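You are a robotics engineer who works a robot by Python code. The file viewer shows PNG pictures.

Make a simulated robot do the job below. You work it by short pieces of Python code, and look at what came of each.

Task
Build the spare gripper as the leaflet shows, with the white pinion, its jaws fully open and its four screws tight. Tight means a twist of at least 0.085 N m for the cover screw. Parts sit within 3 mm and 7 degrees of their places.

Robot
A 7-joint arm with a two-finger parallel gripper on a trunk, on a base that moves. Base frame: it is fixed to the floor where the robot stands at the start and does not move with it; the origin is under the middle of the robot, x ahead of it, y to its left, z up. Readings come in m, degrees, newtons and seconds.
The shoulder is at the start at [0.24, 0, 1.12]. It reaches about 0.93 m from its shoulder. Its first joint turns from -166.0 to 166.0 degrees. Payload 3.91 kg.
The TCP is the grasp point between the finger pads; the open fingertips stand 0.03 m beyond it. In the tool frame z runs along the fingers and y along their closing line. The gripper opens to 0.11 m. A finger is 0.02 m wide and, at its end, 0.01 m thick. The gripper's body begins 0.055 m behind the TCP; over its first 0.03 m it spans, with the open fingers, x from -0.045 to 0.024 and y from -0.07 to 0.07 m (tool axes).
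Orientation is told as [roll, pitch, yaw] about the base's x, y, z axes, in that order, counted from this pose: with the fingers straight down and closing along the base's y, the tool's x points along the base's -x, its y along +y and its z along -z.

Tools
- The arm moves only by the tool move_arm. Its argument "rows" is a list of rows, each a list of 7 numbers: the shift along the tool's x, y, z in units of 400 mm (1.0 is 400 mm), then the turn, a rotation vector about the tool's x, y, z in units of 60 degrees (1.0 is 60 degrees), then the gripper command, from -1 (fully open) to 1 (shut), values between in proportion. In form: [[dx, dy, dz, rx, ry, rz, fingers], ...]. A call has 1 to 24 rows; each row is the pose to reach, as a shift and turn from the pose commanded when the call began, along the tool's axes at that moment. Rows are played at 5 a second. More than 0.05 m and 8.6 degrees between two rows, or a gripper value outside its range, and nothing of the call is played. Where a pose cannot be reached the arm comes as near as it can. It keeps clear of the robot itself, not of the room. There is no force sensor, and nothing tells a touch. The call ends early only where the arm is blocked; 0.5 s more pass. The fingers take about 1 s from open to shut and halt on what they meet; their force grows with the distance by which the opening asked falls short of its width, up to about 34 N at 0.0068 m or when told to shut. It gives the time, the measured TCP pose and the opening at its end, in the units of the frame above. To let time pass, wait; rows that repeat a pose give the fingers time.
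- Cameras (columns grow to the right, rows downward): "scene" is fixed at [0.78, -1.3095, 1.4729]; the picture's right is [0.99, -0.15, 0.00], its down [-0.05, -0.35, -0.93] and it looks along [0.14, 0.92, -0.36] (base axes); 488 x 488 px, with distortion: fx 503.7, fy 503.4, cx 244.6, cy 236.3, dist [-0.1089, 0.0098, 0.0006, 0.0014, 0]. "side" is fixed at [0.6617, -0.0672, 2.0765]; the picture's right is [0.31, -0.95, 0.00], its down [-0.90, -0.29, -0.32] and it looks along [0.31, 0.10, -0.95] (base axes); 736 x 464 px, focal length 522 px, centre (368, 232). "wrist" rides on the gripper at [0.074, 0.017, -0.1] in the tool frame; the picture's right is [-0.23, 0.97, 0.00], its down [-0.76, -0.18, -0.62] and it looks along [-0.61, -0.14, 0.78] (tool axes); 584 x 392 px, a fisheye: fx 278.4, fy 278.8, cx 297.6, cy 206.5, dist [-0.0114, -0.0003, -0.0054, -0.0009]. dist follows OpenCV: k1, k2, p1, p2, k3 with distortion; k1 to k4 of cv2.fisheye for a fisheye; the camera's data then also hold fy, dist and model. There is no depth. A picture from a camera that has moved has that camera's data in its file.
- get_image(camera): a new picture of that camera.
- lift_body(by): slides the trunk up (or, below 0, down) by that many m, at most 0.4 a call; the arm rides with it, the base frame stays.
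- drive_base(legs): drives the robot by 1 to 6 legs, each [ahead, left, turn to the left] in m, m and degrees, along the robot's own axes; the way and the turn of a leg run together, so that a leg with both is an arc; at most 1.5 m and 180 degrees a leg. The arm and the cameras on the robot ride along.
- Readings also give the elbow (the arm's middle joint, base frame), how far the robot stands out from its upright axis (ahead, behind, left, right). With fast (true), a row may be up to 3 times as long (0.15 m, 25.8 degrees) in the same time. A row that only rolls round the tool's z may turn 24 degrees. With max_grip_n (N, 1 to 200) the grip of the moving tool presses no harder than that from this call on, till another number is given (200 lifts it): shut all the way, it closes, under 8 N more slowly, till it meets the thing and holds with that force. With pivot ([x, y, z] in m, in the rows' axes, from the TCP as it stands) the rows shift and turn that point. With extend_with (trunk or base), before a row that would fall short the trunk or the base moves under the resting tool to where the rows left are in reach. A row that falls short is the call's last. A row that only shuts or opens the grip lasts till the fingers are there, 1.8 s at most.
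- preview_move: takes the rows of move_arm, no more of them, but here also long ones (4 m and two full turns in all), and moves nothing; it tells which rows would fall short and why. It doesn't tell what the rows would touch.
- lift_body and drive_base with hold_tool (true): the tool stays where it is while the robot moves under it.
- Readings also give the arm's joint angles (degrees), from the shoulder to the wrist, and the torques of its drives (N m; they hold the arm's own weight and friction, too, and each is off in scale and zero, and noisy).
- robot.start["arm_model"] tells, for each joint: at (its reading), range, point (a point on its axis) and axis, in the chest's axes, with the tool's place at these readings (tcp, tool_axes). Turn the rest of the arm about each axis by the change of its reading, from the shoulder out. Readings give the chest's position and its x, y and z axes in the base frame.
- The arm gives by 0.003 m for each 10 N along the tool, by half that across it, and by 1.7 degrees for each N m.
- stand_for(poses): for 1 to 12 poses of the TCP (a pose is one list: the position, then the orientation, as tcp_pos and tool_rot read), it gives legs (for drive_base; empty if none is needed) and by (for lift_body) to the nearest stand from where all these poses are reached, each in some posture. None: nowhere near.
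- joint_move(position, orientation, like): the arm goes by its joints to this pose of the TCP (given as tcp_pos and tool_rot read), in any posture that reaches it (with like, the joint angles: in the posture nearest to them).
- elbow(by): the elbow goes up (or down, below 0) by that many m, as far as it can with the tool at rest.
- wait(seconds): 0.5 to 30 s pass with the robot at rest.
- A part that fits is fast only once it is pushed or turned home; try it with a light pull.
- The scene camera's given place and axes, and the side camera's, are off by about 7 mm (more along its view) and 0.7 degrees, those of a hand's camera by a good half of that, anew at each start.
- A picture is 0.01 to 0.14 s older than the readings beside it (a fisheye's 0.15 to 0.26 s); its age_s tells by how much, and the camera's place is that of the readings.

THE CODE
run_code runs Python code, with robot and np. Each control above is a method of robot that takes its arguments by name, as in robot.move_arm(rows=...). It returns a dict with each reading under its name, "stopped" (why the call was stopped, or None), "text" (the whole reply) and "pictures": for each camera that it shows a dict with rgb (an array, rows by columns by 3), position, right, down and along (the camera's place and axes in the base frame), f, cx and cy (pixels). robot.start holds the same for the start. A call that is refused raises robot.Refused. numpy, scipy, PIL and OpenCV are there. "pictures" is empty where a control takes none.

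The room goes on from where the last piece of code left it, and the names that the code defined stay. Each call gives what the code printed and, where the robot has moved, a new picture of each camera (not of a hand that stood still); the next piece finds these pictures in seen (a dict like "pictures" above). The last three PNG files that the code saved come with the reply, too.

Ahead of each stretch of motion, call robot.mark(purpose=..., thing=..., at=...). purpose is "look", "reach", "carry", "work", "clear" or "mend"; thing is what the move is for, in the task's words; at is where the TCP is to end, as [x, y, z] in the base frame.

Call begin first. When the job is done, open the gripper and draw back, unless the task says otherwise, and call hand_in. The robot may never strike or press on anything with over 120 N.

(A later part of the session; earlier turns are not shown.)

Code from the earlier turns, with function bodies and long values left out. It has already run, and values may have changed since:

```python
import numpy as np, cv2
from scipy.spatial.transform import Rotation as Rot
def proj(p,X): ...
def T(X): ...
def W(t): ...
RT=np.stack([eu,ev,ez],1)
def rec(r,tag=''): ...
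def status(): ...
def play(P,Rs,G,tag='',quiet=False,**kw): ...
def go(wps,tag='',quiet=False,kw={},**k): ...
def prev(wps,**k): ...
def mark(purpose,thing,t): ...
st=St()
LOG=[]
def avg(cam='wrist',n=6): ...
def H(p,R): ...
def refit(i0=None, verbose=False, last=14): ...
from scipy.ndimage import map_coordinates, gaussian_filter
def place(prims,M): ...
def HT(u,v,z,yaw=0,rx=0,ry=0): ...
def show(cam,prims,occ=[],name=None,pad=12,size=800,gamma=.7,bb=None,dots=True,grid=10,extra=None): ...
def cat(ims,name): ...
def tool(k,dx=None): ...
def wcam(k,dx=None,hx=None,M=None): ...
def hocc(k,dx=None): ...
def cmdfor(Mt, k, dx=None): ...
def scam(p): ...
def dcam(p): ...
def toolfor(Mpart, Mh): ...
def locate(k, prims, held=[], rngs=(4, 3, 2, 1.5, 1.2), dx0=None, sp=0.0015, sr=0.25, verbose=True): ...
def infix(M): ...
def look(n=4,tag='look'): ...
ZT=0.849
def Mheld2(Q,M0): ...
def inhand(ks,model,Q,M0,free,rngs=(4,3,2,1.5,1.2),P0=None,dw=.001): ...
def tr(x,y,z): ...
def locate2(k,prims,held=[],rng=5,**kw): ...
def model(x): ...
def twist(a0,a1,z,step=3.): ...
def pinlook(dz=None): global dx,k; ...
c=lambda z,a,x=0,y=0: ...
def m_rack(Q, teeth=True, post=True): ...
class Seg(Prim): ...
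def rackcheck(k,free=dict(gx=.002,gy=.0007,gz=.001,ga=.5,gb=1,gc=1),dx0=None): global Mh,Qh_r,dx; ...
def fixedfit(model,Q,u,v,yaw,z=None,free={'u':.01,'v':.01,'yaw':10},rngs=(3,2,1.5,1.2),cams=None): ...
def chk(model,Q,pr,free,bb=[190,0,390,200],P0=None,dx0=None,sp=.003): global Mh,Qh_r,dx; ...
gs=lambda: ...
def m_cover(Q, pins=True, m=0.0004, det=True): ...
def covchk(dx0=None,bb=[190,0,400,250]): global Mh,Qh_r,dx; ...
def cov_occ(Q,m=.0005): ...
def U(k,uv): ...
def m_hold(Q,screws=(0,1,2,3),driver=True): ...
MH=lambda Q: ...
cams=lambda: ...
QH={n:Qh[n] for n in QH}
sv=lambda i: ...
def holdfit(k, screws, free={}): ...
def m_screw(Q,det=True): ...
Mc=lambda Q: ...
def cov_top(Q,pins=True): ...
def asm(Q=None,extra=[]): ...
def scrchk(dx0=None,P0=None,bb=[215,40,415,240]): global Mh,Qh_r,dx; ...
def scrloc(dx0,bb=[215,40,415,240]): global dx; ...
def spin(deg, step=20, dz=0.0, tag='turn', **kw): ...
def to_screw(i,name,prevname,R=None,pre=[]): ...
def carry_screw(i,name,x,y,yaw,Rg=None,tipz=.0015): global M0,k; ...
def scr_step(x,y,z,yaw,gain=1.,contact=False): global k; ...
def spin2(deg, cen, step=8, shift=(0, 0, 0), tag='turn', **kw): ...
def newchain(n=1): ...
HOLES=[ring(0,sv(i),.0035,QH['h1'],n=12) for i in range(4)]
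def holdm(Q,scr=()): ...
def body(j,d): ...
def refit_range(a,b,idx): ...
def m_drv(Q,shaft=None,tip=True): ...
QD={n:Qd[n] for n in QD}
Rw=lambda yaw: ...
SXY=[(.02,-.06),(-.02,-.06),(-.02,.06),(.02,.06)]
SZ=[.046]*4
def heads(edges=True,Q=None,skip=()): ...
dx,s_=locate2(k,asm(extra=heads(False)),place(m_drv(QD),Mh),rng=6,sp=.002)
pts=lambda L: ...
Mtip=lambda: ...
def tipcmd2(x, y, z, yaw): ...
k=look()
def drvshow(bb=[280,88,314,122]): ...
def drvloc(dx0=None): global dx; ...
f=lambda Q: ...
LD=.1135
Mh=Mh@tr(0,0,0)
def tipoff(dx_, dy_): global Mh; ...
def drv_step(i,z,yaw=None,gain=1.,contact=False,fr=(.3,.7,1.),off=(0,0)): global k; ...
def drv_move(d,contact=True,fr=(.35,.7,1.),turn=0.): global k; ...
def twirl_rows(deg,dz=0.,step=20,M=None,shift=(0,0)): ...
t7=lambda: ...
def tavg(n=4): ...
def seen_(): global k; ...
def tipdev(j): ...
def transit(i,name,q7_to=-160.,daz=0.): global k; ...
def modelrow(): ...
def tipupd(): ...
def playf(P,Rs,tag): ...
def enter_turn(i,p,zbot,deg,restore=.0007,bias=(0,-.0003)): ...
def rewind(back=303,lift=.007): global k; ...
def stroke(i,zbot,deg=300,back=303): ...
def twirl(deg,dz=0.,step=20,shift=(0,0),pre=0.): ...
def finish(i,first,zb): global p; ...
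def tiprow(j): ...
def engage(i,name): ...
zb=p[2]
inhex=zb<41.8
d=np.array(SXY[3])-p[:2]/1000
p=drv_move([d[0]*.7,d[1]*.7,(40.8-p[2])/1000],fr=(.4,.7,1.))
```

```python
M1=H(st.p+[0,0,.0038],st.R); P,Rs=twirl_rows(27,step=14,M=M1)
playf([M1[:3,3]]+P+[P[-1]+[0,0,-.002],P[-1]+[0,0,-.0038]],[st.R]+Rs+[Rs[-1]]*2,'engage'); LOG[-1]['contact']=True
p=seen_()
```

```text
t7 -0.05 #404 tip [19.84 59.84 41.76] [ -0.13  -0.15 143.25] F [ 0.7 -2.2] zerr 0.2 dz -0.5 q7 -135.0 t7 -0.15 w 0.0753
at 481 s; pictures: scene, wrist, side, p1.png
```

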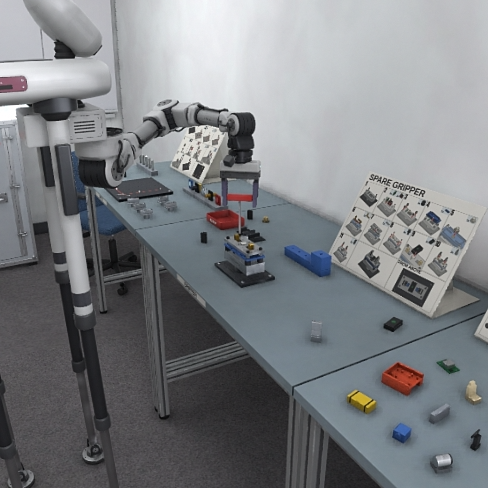

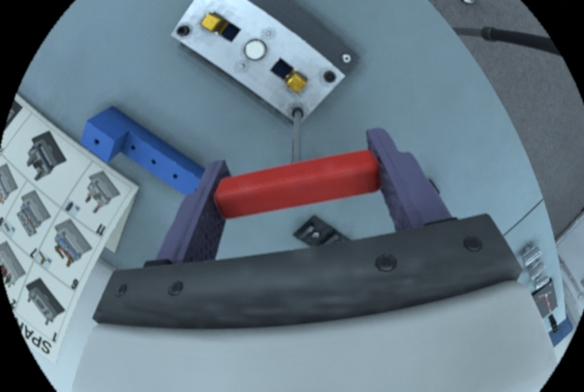

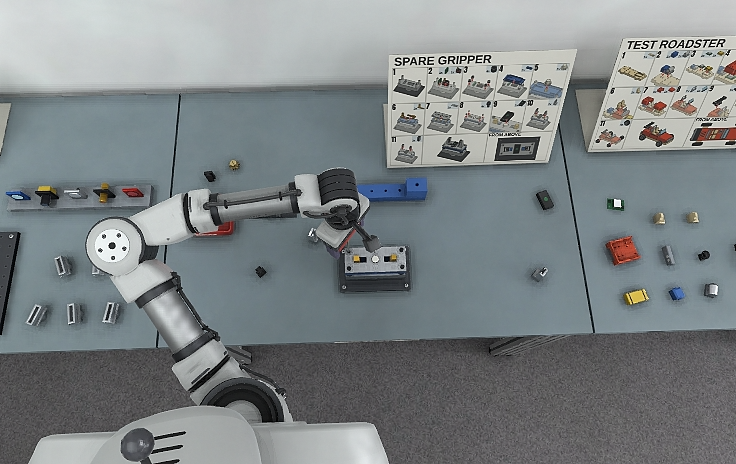

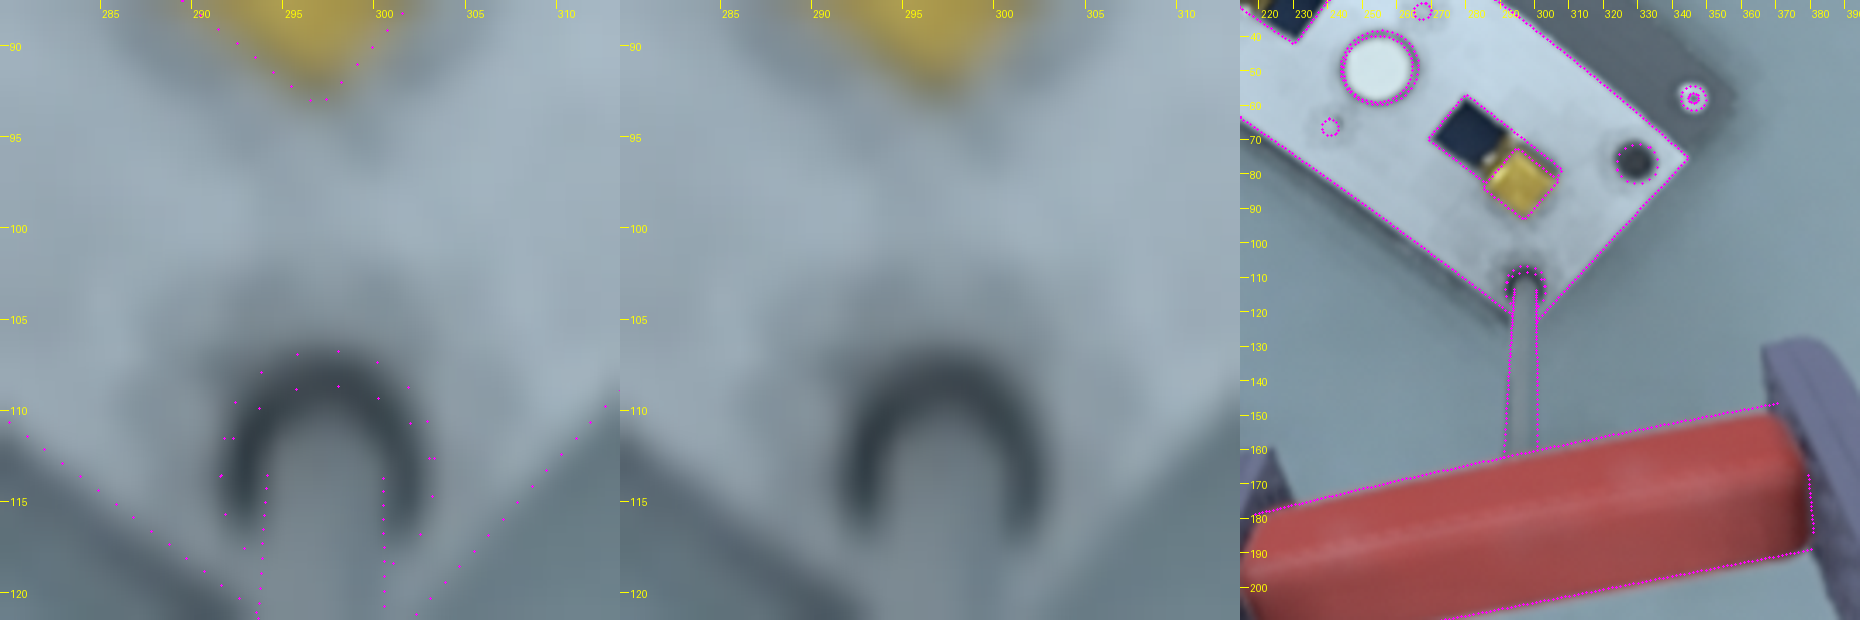

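```python
P2,R2=twirl_rows(300,dz=-.001,step=23.5,shift=(.0002,-.0008)); n=len(P2)
P2=[q-R_[:,0]*.0008*min(1,(j+1)/2,(n-1-j)/2) for j,(q,R_) in enumerate(zip(P2,R2))]
playf(P2,R2,'stroke'); LOG[-1]['contact']=True; p=seen_()
for zb in(40.0,39.2):
    if abs(t7())>.1 or p[2]>zb+.8: break
    p=stroke(3,zb)
```

```text
t7 0.06 #406 tip [19.86 59.21 40.15] [  -0.45    0.09 -156.7 ] F [-0.6 -1.1] zerr -0.2 dz -1.1 q7 160.0 t7 0.02 w 0.0753
coarse [2.  1.5]
#408 tip [19.74 59.43 45.96] [ -0.28  -0.25 145.99] F [0.2 0.3] zerr -1.1 dz -1.3 q7 -137.7 t7 0.0 w 0.0753
   tiprow 111.48 err 1.00 -> [20.13 60.01 45.97] [-6.7  -1.31]
t7 0.09 #410 tip [19.8  59.36 38.64] [  -0.52    0.37 -154.02] F [-0.5 -0.9] zerr -1.0 dz -1.8 q7 157.0 t7 -0.03 w 0.0753
coarse [1.  1.5]
#412 tip [19.63 60.07 45.31] [ -0.83  -0.48 148.96] F [0.2 0.1] zerr -1.4 dz -1.2 q7 -139.5 t7 0.02 w 0.0753
   tiprow 112.21 err 0.95 -> [19.98 60.64 45.32] [-7.36 -1.31]
t7 0.06 #414 tip [20.04 58.99 38.8 ] [  -0.75    0.45 -151.16] F [-1.3 -2.7] zerr -0.2 dz -0.7 q7 153.9 t7 0.0 w 0.0753
at 501 s; pictures: scene, wrist, side, p1.png
```

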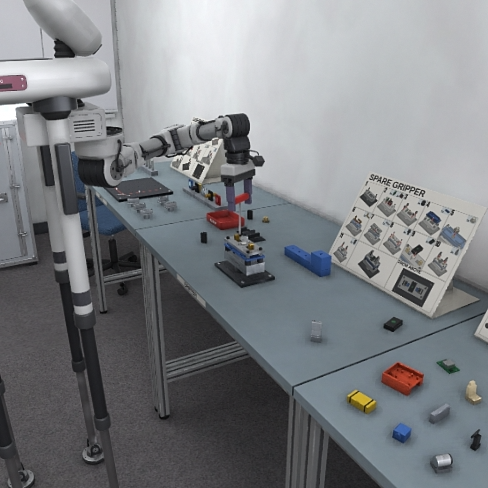

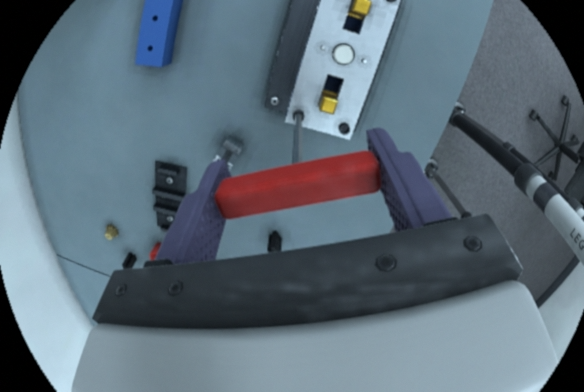

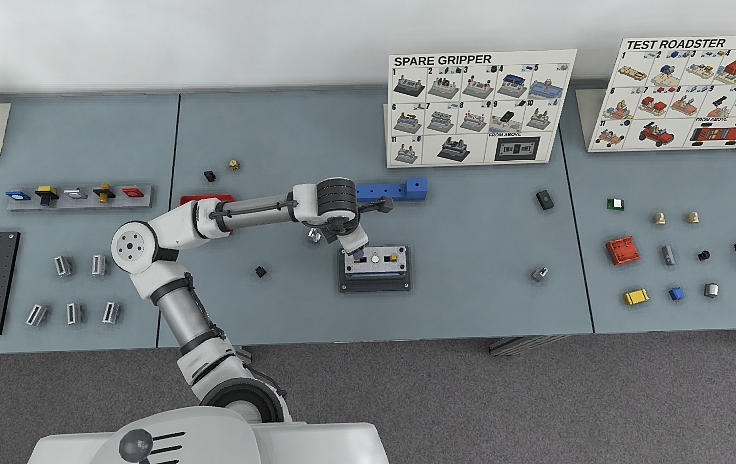

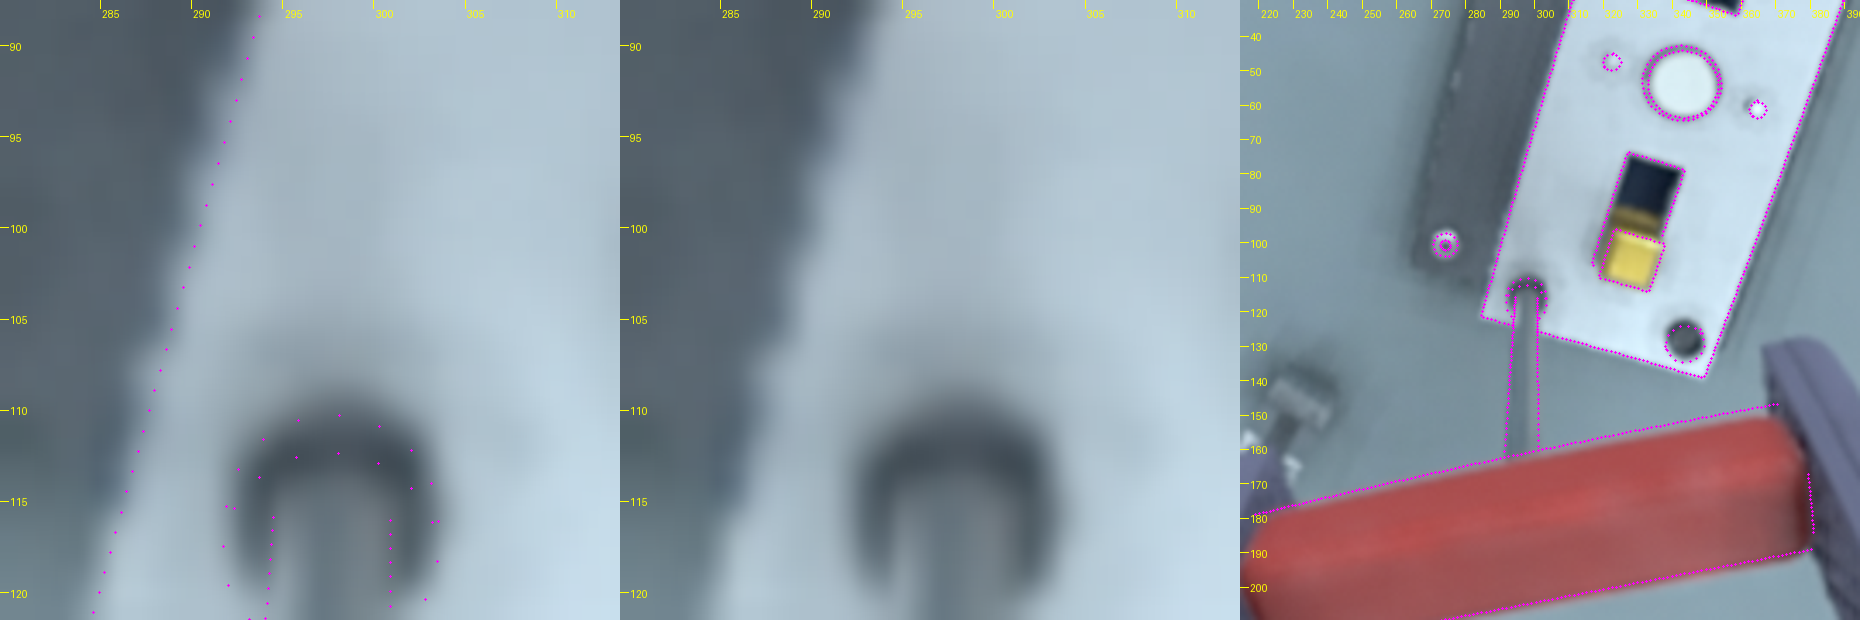

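```python
import inspect
print(status())
```

```text
#414 t 501.0 T [0.015  0.0532 1.0611] rpy [  0.3   3.5 118.7] w 0.0753 | meas-cmd mm [ 0.3  0.2 -0.4] deg [-0.51  0.16 -0.18] stopped None
   q [-38.5, 91.8, 72.9, 125.1, -100.3, -99.5, 153.9] tq [-1.3, 19.06, -6.32, -0.4, 0.51, -0.8, 0.0] elbow [-0.0377  0.413   1.1787] chest z 1.1574
None
at 501 s; pictures: none, as the robot has not moved
```

```python
mark('work','back left screw',T(st.p))
finish(3,200,38.3); status(); drvshow([280,92,314,126])
```

```text
coarse [1. 1.]
#416 tip [20.31 59.91 44.5 ] [ -1.1   -0.24 151.93] F [-0.1  0.7] zerr -0.1 dz -1.0 q7 -143.4 t7 0.01 w 0.0753
   tiprow 113.30 err 1.30 -> [20.74 60.71 44.52] [-8.26 -1.31]
#418 tip [19.88 59.16 41.8 ] [ -0.12   0.19 151.92] F [-0.   0.2] zerr -0.4 dz -1.3 q7 -142.9 t7 0.05 w 0.0753
   tiprow 113.66 err 0.65 -> [20.09 59.56 41.8 ] [-8.71 -1.31]
t7 -0.01 #420 tip [20.61 60.82 38.15] [  0.23  -0.33 -48.08] F [-0.8 -3.2] zerr -0.0 dz -0.9 q7 49.2 t7 0.01 w 0.0753
t7 0.03 #422 tip [21.27 59.76 37.87] [  0.45  -0.2  -88.32] F [-0.7 -3. ] zerr -0.3 dz -1.1 q7 89.9 t7 0.13 w 0.0753
t7 0.07 #424 tip [21.27 59.   38.07] [   0.65    0.01 -110.38] F [ 0.1 -4.2] zerr -0.7 dz -0.9 q7 112.2 t7 0.08 w 0.0753
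t7 0.11 #426 tip [20.98 58.48 37.95] [   0.45    0.01 -132.22] F [-0.2 -2.8] zerr -0.7 dz -1.1 q7 134.7 t7 0.14 w 0.0753
t7 0.07 #428 tip [20.39 58.57 37.75] [   0.18   -0.04 -154.16] F [-0.7 -2.7] zerr -0.8 dz -1.2 q7 157.3 t7 0.13 w 0.0753
t7 0.15 #430 tip [20.24 58.21 38.15] [   0.06   -0.05 -165.75] F [-0.9 -2.6] zerr -0.8 dz -0.9 q7 169.1 t7 0.15 w 0.0753
[[200.      0.   ]
 [240.      0.08 ]
 [262.      0.075]
 [284.      0.125]
 [306.      0.1  ]
 [317.7     0.15 ]]
#430 t 516.1 T [0.0146 0.0559 1.06  ] rpy [  0.8   5.1 104.2] w 0.0753 | meas-cmd mm [-0.4  0.5 -0.9] deg [-0.69  0.08 -0.02] stopped None
   q [-39.0, 87.8, 72.1, 125.5, -98.6, -100.7, 169.1] tq [-0.8, 19.58, -7.02, -0.08, 0.39, -0.78, 0.15] elbow [-0.0404  0.4165  1.1605] chest z 1.1642
at 516 s; pictures: scene, wrist, side, p1.png
```

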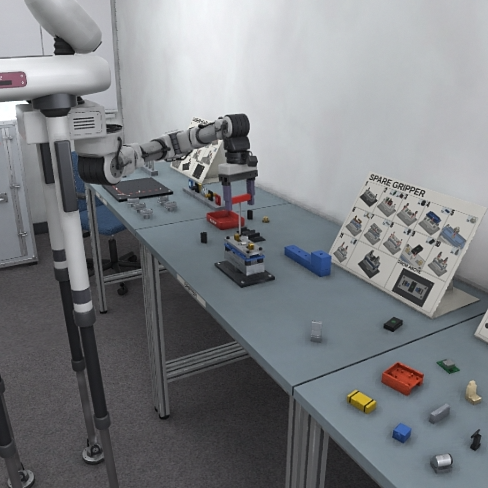

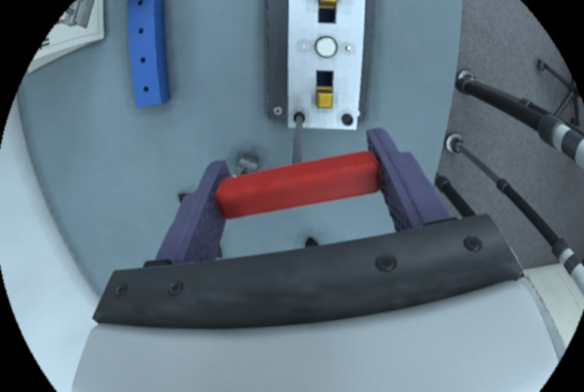

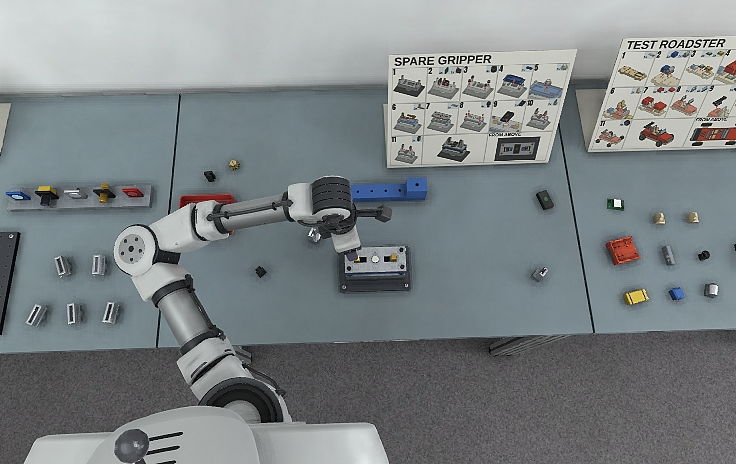

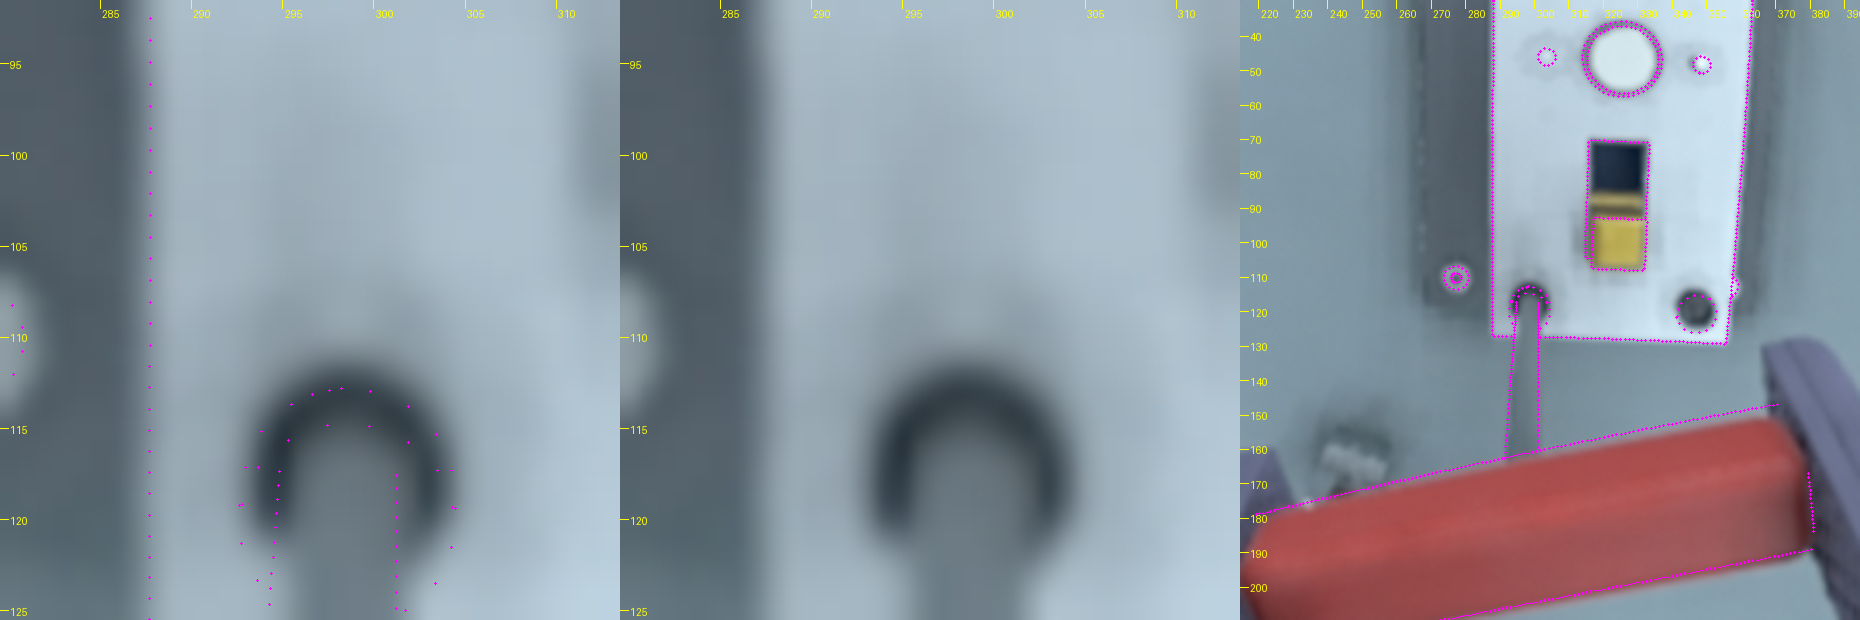

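```python
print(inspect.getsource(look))
vals=[]
for i in range(16):
    r=robot.get_image(camera='side')
    key=[x for x in r.keys() if 'torq' in x]
    vals.append(r[key[0]][6] if key else None)
print(vals, np.mean(vals))
print([ (i,LOG[i]['tq'][6]) for i in range(len(LOG)-16,len(LOG))])
```

```text
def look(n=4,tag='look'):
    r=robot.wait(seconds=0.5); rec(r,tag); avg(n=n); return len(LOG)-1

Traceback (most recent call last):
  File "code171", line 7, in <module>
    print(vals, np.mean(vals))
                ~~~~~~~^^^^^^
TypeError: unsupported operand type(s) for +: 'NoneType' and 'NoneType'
at 516 s; pictures: none, as the robot has not moved
```

```python
vals=[]
for i in range(6):
    r=robot.wait(seconds=0.5); rec(r,'wait'); LOG[-1]['contact']=True; vals.append(LOG[-1]['tq'][6])
print(vals, np.mean(vals))
print([ (i,LOG[i]['tq'][6]) for i in range(len(LOG)-22,len(LOG))])
```

```text
[0.14, 0.08, 0.0, 0.03, 0.01, -0.04] 0.03666666666666667
[(415, -0.02), (416, 0.01), (417, -0.01), (418, 0.05), (419, -0.01), (420, 0.01), (421, 0.03), (422, 0.13), (423, 0.07), (424, 0.08), (425, 0.11), (426, 0.14), (427, 0.07), (428, 0.13), (429, 0.15), (430, 0.15), (431, 0.14), (432, 0.08), (433, 0.0), (434, 0.03), (435, 0.01), (436, -0.04)]
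at 519 s; pictures: scene, wrist, side
```

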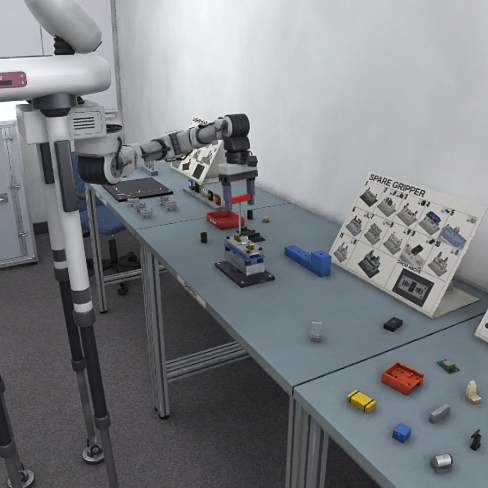

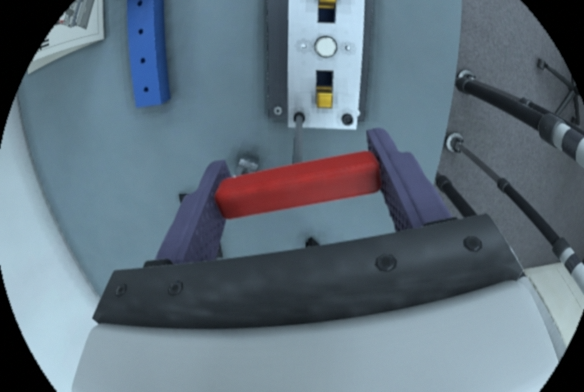

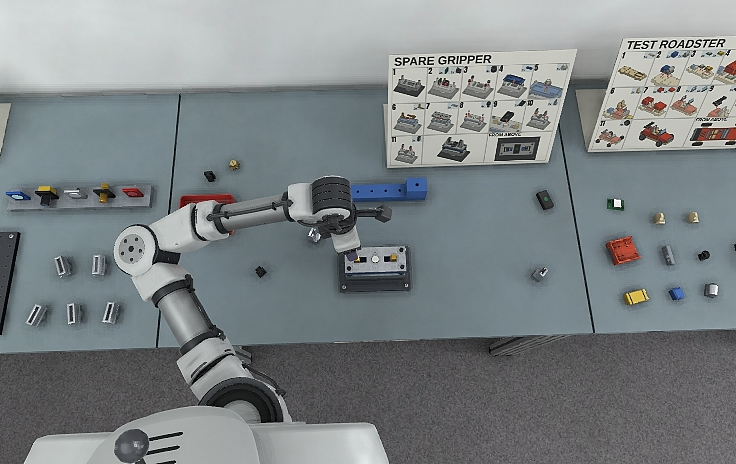

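```python
import matplotlib
for i in range(235,437):
    L=LOG[i]
    if abs(L['tq'][6])>0.09 or abs(LOG[i-1]['tq'][6])>.09: print(i,L.get('tag'),round(L['t'],1) if 't' in L else '',L['q'][6],L['tq'][6],np.round(T(L['p'])[:2],4) if 'p' in L else '')
print(LOG[-1].keys())
```

```text
Traceback (most recent call last):
  File "code173", line 1, in <module>
    import matplotlib
ModuleNotFoundError: No module named 'matplotlib'
at 519 s; pictures: none, as the robot has not moved
```

```python
print(LOG[-1].keys())
for i in range(235,437):
    L=LOG[i]
    if abs(L['tq'][6])>0.09 or abs(LOG[i-1]['tq'][6])>.09: print(i,L.get('tag'),L.get('t'),L['q'][6],L['tq'][6])
```

```text
dict_keys(['tag', 'pm', 'Rm', 'pc', 'Rc', 'w', 'q', 'tq', 'chest', 'cax', 'base', 'pics', 'contact'])
309 turn None 83.3 0.14
310 look None 83.4 0.14
311 turn None 92.6 0.12
312 look None 93.1 0.12
313 turn None 112.8 0.15
314 look None 112.9 0.13
315 turn None 132.7 0.18
316 look None 132.8 0.09
317 turn None 152.6 0.21
318 look None 152.9 0.19
319 transit None -157.0 0.02
325 turn None 69.3 0.12
326 look None 69.4 -0.01
351 turn None 122.2 0.16
352 look None 122.4 0.16
353 turn None 144.5 0.28
354 look None 144.6 0.14
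355 transit None -149.4 -0.08
359 engage None -82.2 0.16
360 look None -82.1 0.05
385 turn None 129.7 0.17
386 look None 129.9 0.1
387 turn None 151.2 0.14
388 look None 151.7 0.17
389 turn None 168.7 0.21
390 look None 168.7 0.11
391 transit None -147.3 0.0
404 look None -135.0 -0.15
405 stroke None 160.2 0.06
422 look None 89.9 0.13
423 turn None 112.2 0.07
425 turn None 134.3 0.11
426 look None 134.7 0.14
427 turn None 157.2 0.07
428 look None 157.3 0.13
429 turn None 168.9 0.15
430 look None 169.1 0.15
431 wait None 169.1 0.14
432 wait None 169.2 0.08
at 519 s; pictures: none, as the robot has not moved
```

```python
mark('work','back left screw',T(st.p))
p=stroke(3,38.2,deg=60,back=123); h=[t7()]
if h[0]<.16:
    p=twirl(22,step=14); h.append(t7())
print(h); status(); drvshow([280,92,314,126])
```

```text
coarse [-1.  2.]
#438 tip [21.25 61.56 42.89] [  0.76  -0.17 -42.75] F [-0.4 -0.5] zerr -2.0 dz -2.1 q7 44.4 t7 0.0 w 0.0753
   tiprow 115.01 err 1.50 -> [20.54 60.8  42.89] [-9.75 -1.31]
#440 tip [20.43 60.76 42.45] [  0.19  -0.13 -42.85] F [-0.2 -0.3] zerr -1.0 dz -1.6 q7 44.4 t7 -0.03 w 0.0753
   tiprow 114.88 err 0.20 -> [20.34 60.66 42.45] [-9.89 -1.31]
t7 0.23 #442 tip [19.54 60.03 38.35] [  -0.08   -0.02 -102.22] F [0.6 2.1] zerr -0.7 dz -1.3 q7 103.7 t7 0.14 w 0.0753
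[0.185]
#442 t 524.9 T [0.0147 0.0548 1.0602] rpy [  0.5   4.8 167.6] w 0.0753 | meas-cmd mm [ 0.9  1.4 -1.3] deg [ 0.59 -0.24  0.41] stopped None
   q [-39.0, 94.8, 75.2, 127.1, -98.3, -97.0, 103.7] tq [2.33, 18.36, -7.46, 0.36, -0.17, 0.77, 0.14] elbow [-0.0401  0.4121  1.2024] chest z 1.1638
at 525 s; pictures: scene, wrist, side, p1.png
```

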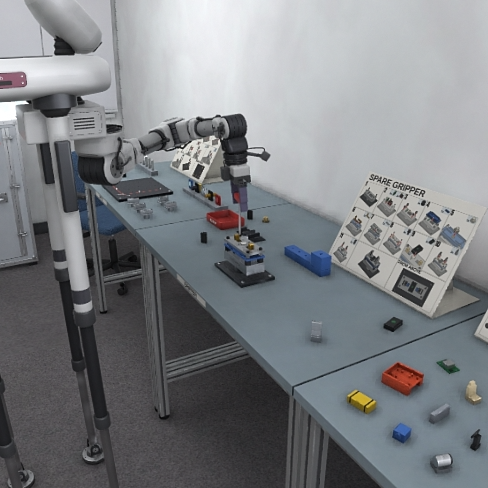

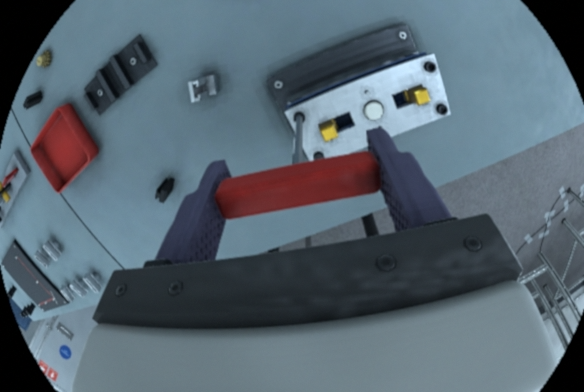

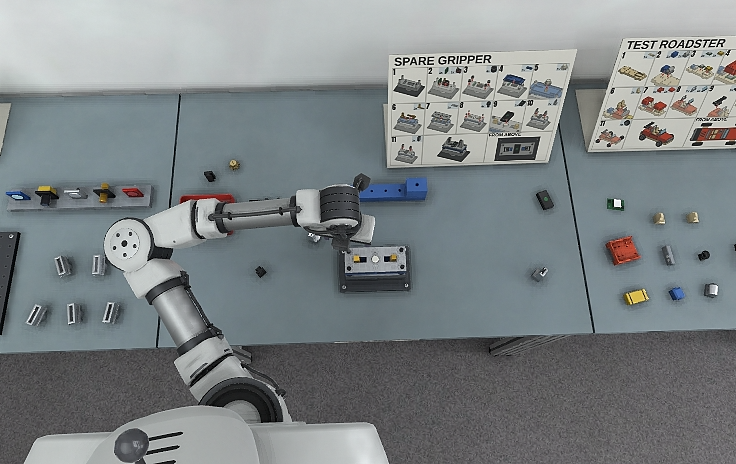

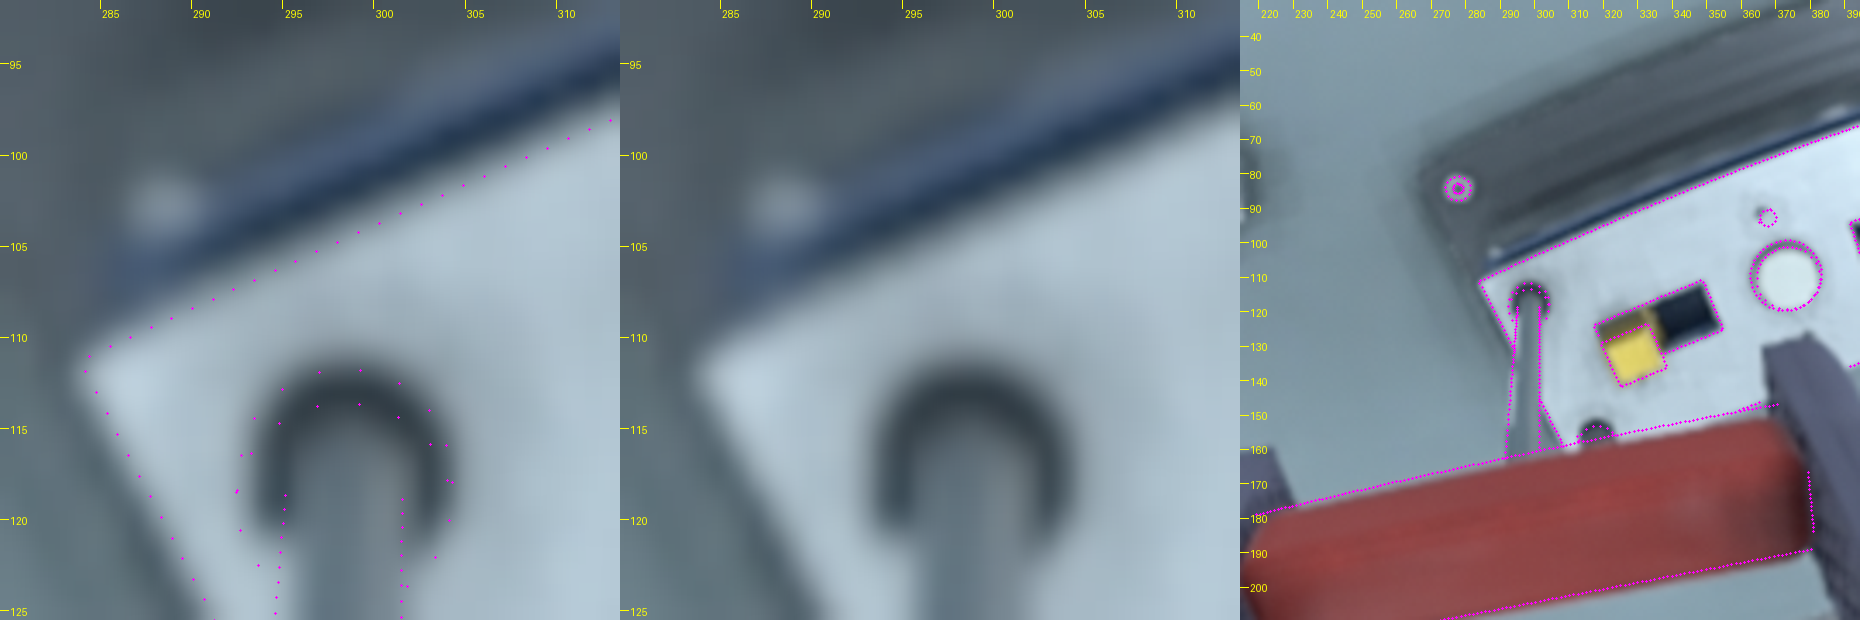

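```python
Mhole=MH(QH)@tr(0,QH['dv'],0); print(T(Mhole[:3,3]))
hu_,hv_=T(Mhole[:3,3])[:2]
tH,RH=cmdfor(toolfor(HT(hu_,hv_,ZT+QH['h2']+.010,0),Mtip()),k,[0,0,dx[2],0,0,0])
t0=T(st.p); print(t0,tH)
wps=[(t0+[0,0,.016],None),(t0+[0.01,-0.005,.045],None),(tH+[-.01,.01,.035],RH),(tH,RH)]
prev(wps,blend=.02)
```

```text
[ 0.1917 -0.118   0.849 ]
[0.0138 0.0534 1.0615] [ 0.1916 -0.119   1.0396]
19 rows; every row is in reach
at 525 s; pictures: scene, wrist, side
```

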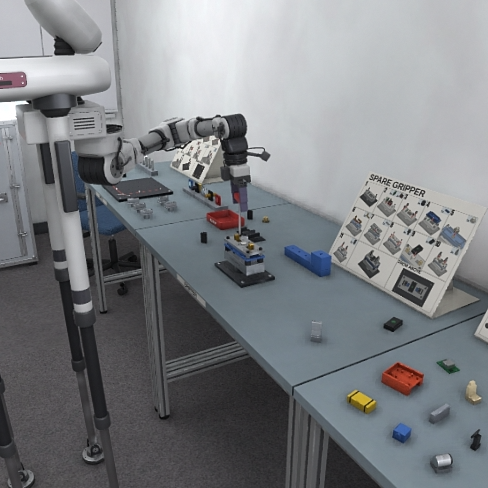

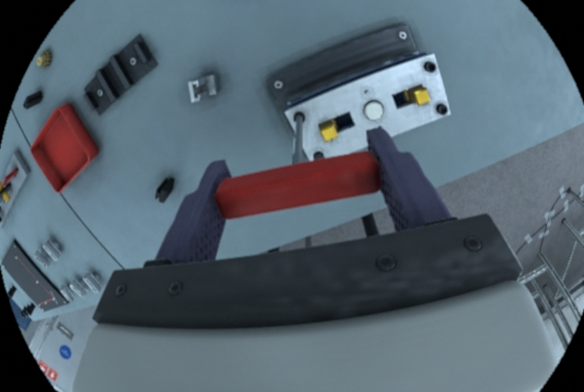

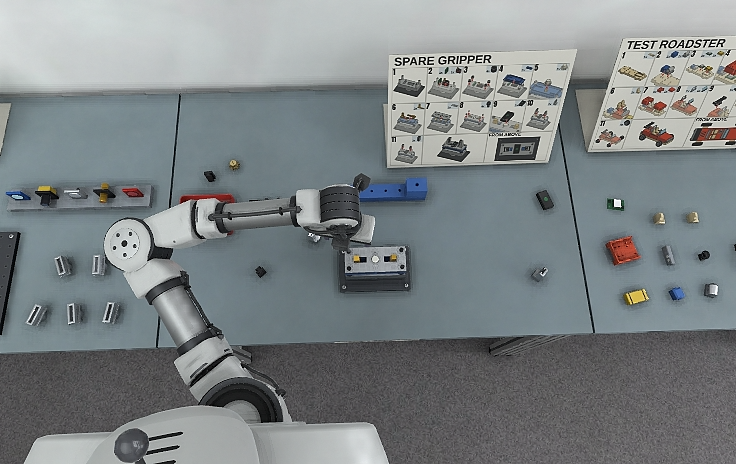

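```python
mark('carry','T-driver',tH)
go(wps,'carry',blend=.02); k=look(); refit()
prH=place(holdm(QD)+HOLES,MH(QH))
dx,s_=locate2(k,prH,place(m_drv(QD,shaft=LD),Mh),rng=6,sp=.003)
Xt=tool(k,dx)@Mtip(); print(np.round((T(Xt[:3,3])-[hu_,hv_,ZT+QH['h2']])*1000,1), np.round(Rot.from_matrix(RT.T@Xt[:3,:3]).as_euler('xyz',degrees=True),2))
c_=wcam(k,dx); pr_=prH+place(m_drv(QD,shaft=LD),tool(k,dx)@Mh); oc=hocc(k,dx)
cat([show(c_,pr_,oc,size=620,bb=[275,90,325,140],grid=5),show(c_,pr_,oc,size=620,bb=[275,90,325,140],dots=False,grid=5),show(c_,pr_,oc,size=620,bb=[190,10,410,230])],'p1.png')
```

```text
#443 t 528.9 T [ 0.1894 -0.1162  1.0505] rpy [  0.2   5.5 -90.2] w 0.0749 | meas-cmd mm [-2.2  2.8 10.9] deg [0.3  0.48 0.02] stopped None
   q [0.6, 100.5, 91.5, 65.8, -98.0, -98.0, 24.4] tq [0.34, 15.22, -2.65, -0.36, 0.62, 1.69, -0.04] elbow [0.0167 0.1777 1.2289] chest z 1.1648
coarse [ 3. -1.]
dx444=-0.0008(0.0005) dy444=0.0007(0.0006) dz444=0.0121(0.0005) ra444=0.2093(0.1981) rb444=0.4371(0.1904) rc444=0.2661(0.0954)
  n 249 mad 0.20;
[-1.2  1.  24.6] [0.06 0.35 0.19]
at 529 s; pictures: scene, wrist, side, p1.png
```

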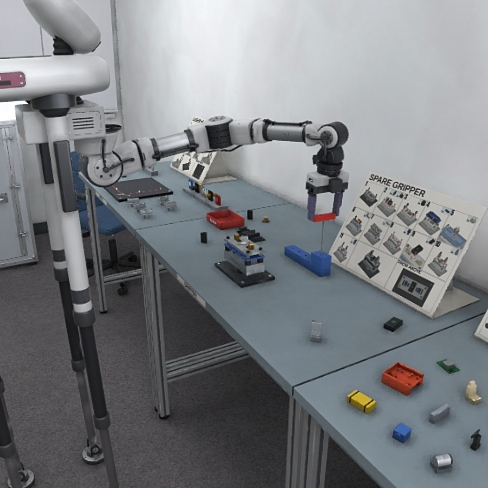

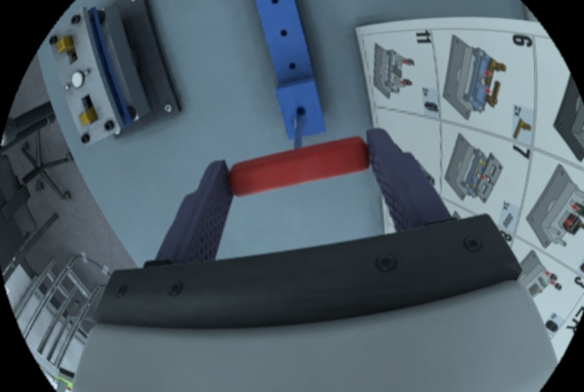

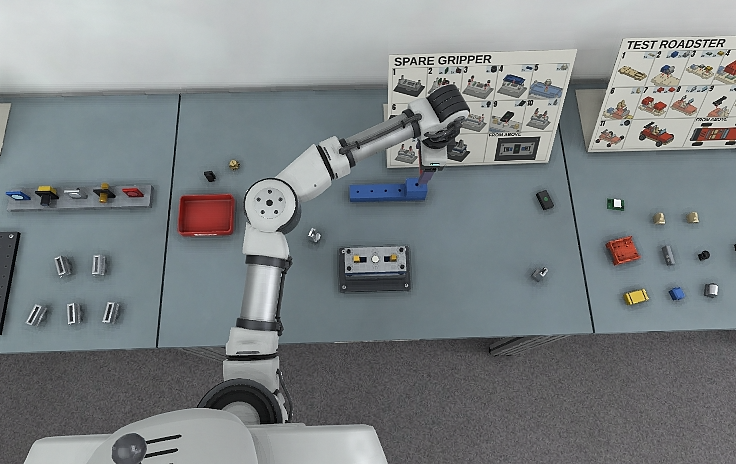

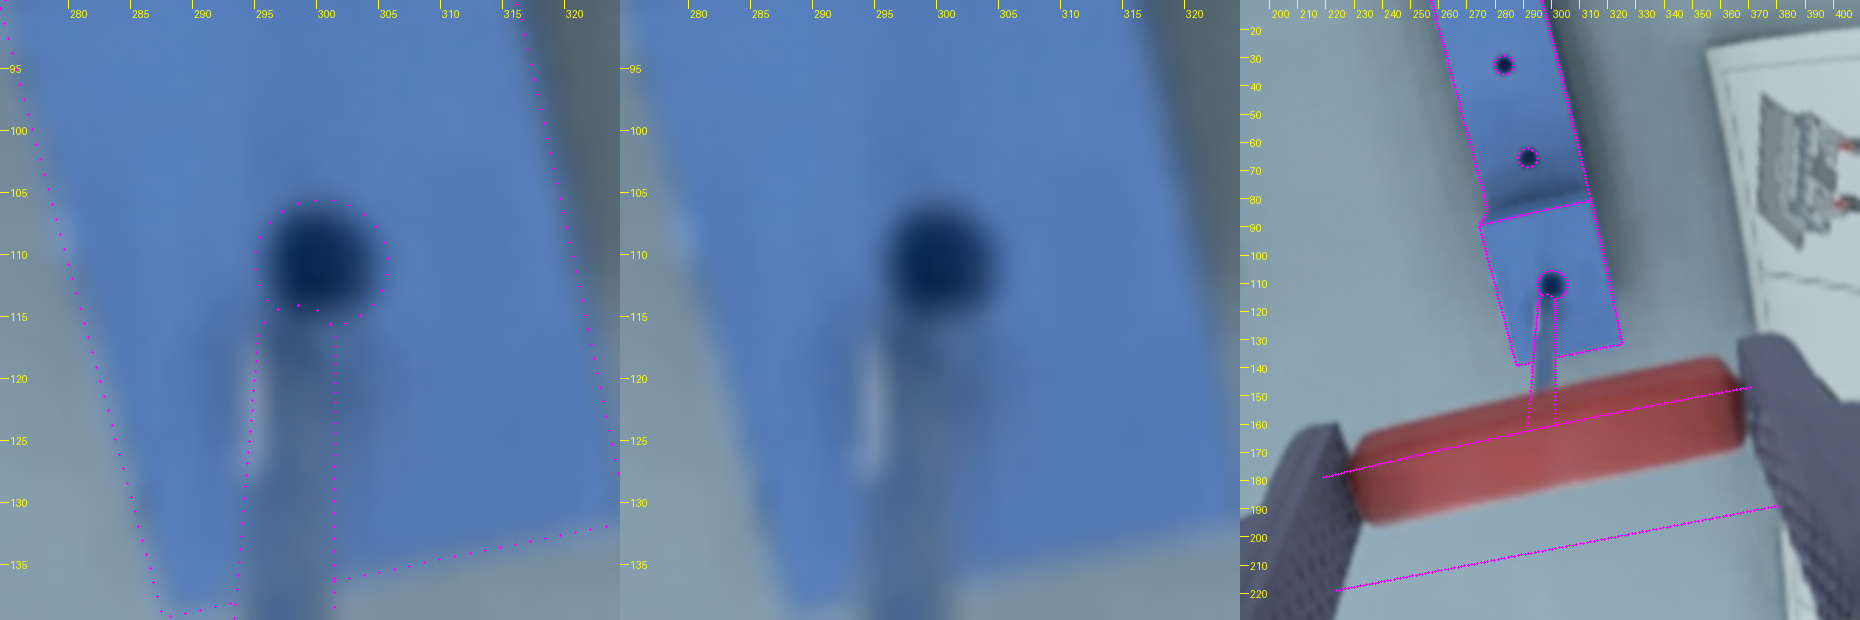

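```python
print(st.r['text'][:900])
for i in (442,443,444): print(LOG[i]['tq'],LOG[i]['w'],np.round(RT.T@(LOG[i]['pm']-LOG[i]['pc'])*1000,1))
print(np.round(Mh,4))
cs=dcam(avg('side')); cc=scam(avg('scene'))
Mtool=tool(k,dx)
best=None
for dz_ in (0.012,.016,.02):
    M0d=Mh.copy(); M0d[:3,3]+=[0,0,dz_]
    Qo,s1=inhand([k],lambda Q:m_drv(Q,shaft=LD,tip=False),QD,M0d,{'gx':.003,'gy':.004,'gz':.006,'ga':5,'gb':2,'gc':2},rngs=(4,3,2,1.5,1.2))
    Mh_=Mheld2(Qo,M0d); print(np.round(Mh_[:3,3]*1000,1), np.round((T((Mtool@Mh_@tr(0,0,-LD))[:3,3])-[hu_,hv_,ZT+QH['h2']])*1000,1))
pr_=prH+place(m_drv(QD,shaft=LD),Mtool@Mh_)
cat([show(*s1[0],size=620,bb=[210,60,390,240]),show(cc,pr_,[],size=620,bb=[290,205,355,280],dots=False),show(cc,pr_,[],size=620,bb=[290,205,355,280])],'p1.png')
```

```text
clock: 529.4
tcp_pos: [1.1957, -0.0254, 1.0513]
tool_rot: [-0.1, 5.4, -70.3]
grip_width: 0.0749
joint angles: [0.6, 100.5, 91.4, 65.7, -98.1, -98.0, 24.4]
joint torques: [0.41, 16.41, -2.33, 0.1, 0.48, 1.49, 0.0]
elbow: [0.9282, 0.1906, 1.2257]
trunk travel left (down, up): [-0.679, 0.003]
robot x, y, heading: [0.3586, 0.0202, 20.5]
stands out: [0.823, 0.34, 0.34, 0.405]
chest position: [0.4897, 0.0696, 1.1637]
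chest axes: [[0.9373, 0.3486, 0.0019], [-0.3486, 0.9373, -0.0009], [-0.0021, 0.0001, 1.0]]
[2.33, 18.36, -7.46, 0.36, -0.17, 0.77, 0.14] 0.0753 [ 0.4  0.9 -1.9]
[0.34, 15.22, -2.65, -0.36, 0.62, 1.69, -0.04] 0.0749 [-2.6  2.6  9.6]
[0.41, 16.41, -2.33, 0.1, 0.48, 1.49, 0.0] 0.0749 [-0.4  2.3 10.4]
[[ 0.0031  0.9959  0.0907  0.0004]
 [ 0.9999 -0.0042  0.0119  0.    ]
 [ 0.0122  0.0907 -0.9958  0.0062]
 [ 0.      0.      0.      1.    ]]
gx=-0.0005(0.0002) gy=-0.0025(0.0005) gz=-0.0101(0.0010) ga=-5.6269(0.9974) gb=1.4447(0.1624) gc=-0.0544(0.1082)
  n 217 mad 0.10;
[-3.  -0.5 28. ] [ -4.5 -11.5   3.1]
gx=-0.0005(0.0002) gy=-0.0030(0.0005) gz=-0.0063(0.0010) ga=-5.4294(1.0053) gb=1.4133(0.1632) gc=-0.0417(0.1085)
  n 217 mad 0.10;
[-3.1 -0.5 28.2] [ -4.4 -11.2   2.9]
gx=-0.0005(0.0002) gy=-0.0034(0.0004) gz=-0.0024(0.0009) ga=-5.3776(0.9789) gb=1.4109(0.1611) gc=-0.0438(0.1079)
  n 219 mad 0.10;
[-3.2 -0.5 28.3] [ -4.4 -11.1   2.8]
at 529 s; pictures: p1.png
```

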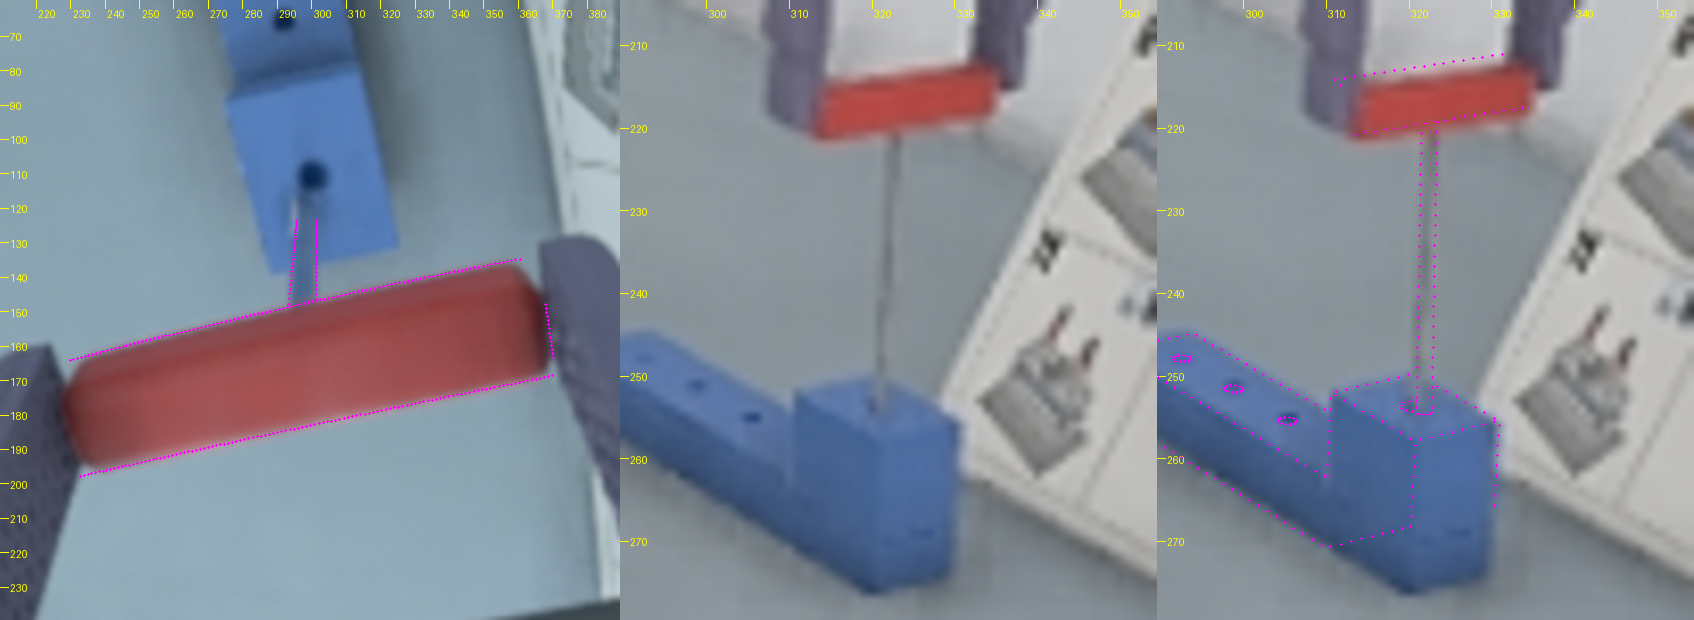

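```python
for i in (443,444): LOG[i]['contact']=True
refit(); print(np.round(RT.T@(LOG[444]['pm']-st.p)*1000,1))
t0=T(st.p); mark('mend','T-driver',t0+[0,0.003,.017])
play([W(t0+[0,0,z]) for z in (.005,.011,.015)]+[W(t0+[0,0.003,.017])],[st.R]*4,[st.g]*4,'up'); k=look()
Mh=Mh_.copy()
dx,s_=locate(k,prH,place(m_drv(QD,shaft=LD),Mh),dx0=[0,0.001,0.0015,0,0,0],rngs=(4,3,2,1.5,1.2),sp=.003)
M0d=Mh.copy(); Qo,s1=inhand([k],lambda Q:m_drv(Q,shaft=LD,tip=False),QD,M0d,{'gx':.003,'gy':.004,'gz':.006,'ga':5,'gb':2,'gc':2},rngs=(4,3,2,1.5,1.2)); Mh=Mheld2(Qo,M0d)
def hshow():
    Xt=tool(k,dx)@Mtip(); print(np.round((T(Xt[:3,3])-[hu_,hv_,ZT+QH['h2']])*1000,1), np.round(Rot.from_matrix(RT.T@Xt[:3,:3]).as_euler('xyz',degrees=True),2),np.round(Mh[:3,3]*1000,1))
    c_=wcam(k,dx); pr_=prH+place(m_drv(QD,shaft=LD),tool(k,dx)@Mh); oc=hocc(k,dx)
    cat([show(c_,pr_,oc,size=620,bb=[275,90,325,140],grid=5),show(c_,pr_,oc,size=620,bb=[275,90,325,140],dots=False,grid=5),show(c_,pr_,oc,size=620,bb=[190,10,410,230])],'p1.png')
    cc_=scam(avg('scene')); cs_=dcam(avg('side'))
    cat([show(cc_,pr_,[],size=620,bb=[290,200,355,280],dots=False),show(cc_,pr_,[],size=620,bb=[290,200,355,280]),show(cs_,pr_,[],size=620,bb=[395,150,450,205])],'p2.png')
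hshow()
```

```text
[-0.4  2.7 12.3]
#445 t 530.7 T [ 0.1923 -0.1161  1.0575] rpy [  0.5   5.2 -90.3] w 0.0749 | meas-cmd mm [0.4 0.2 1.5] deg [0.08 0.25 0.  ] stopped None
   q [0.0, 102.0, 92.0, 66.6, -99.2, -97.4, 24.3] tq [0.51, 28.69, -7.44, 0.02, 0.12, -0.14, 0.07] elbow [0.0148 0.1822 1.2358] chest z 1.1614
dx446=0.0015(0.0004) dy446=0.0000(0.0006) dz446=0.0032(0.0005) ra446=0.0658(0.1966) rb446=-0.0043(0.1385) rc446=0.0821(0.0759)
  n 307 mad 0.10;
gx=0.0002(0.0002) gy=-0.0004(0.0003) gz=-0.0010(0.0009) ga=0.8358(0.9170) gb=-0.0594(0.1697) gc=0.0524(0.0983)
  n 221 mad 0.10;
[-0.8 -8.3  7.9] [-4.56  1.29 -0.01] [-3.7 -0.3 29.2]
at 531 s; pictures: scene, wrist, side, p1.png, p2.png
```

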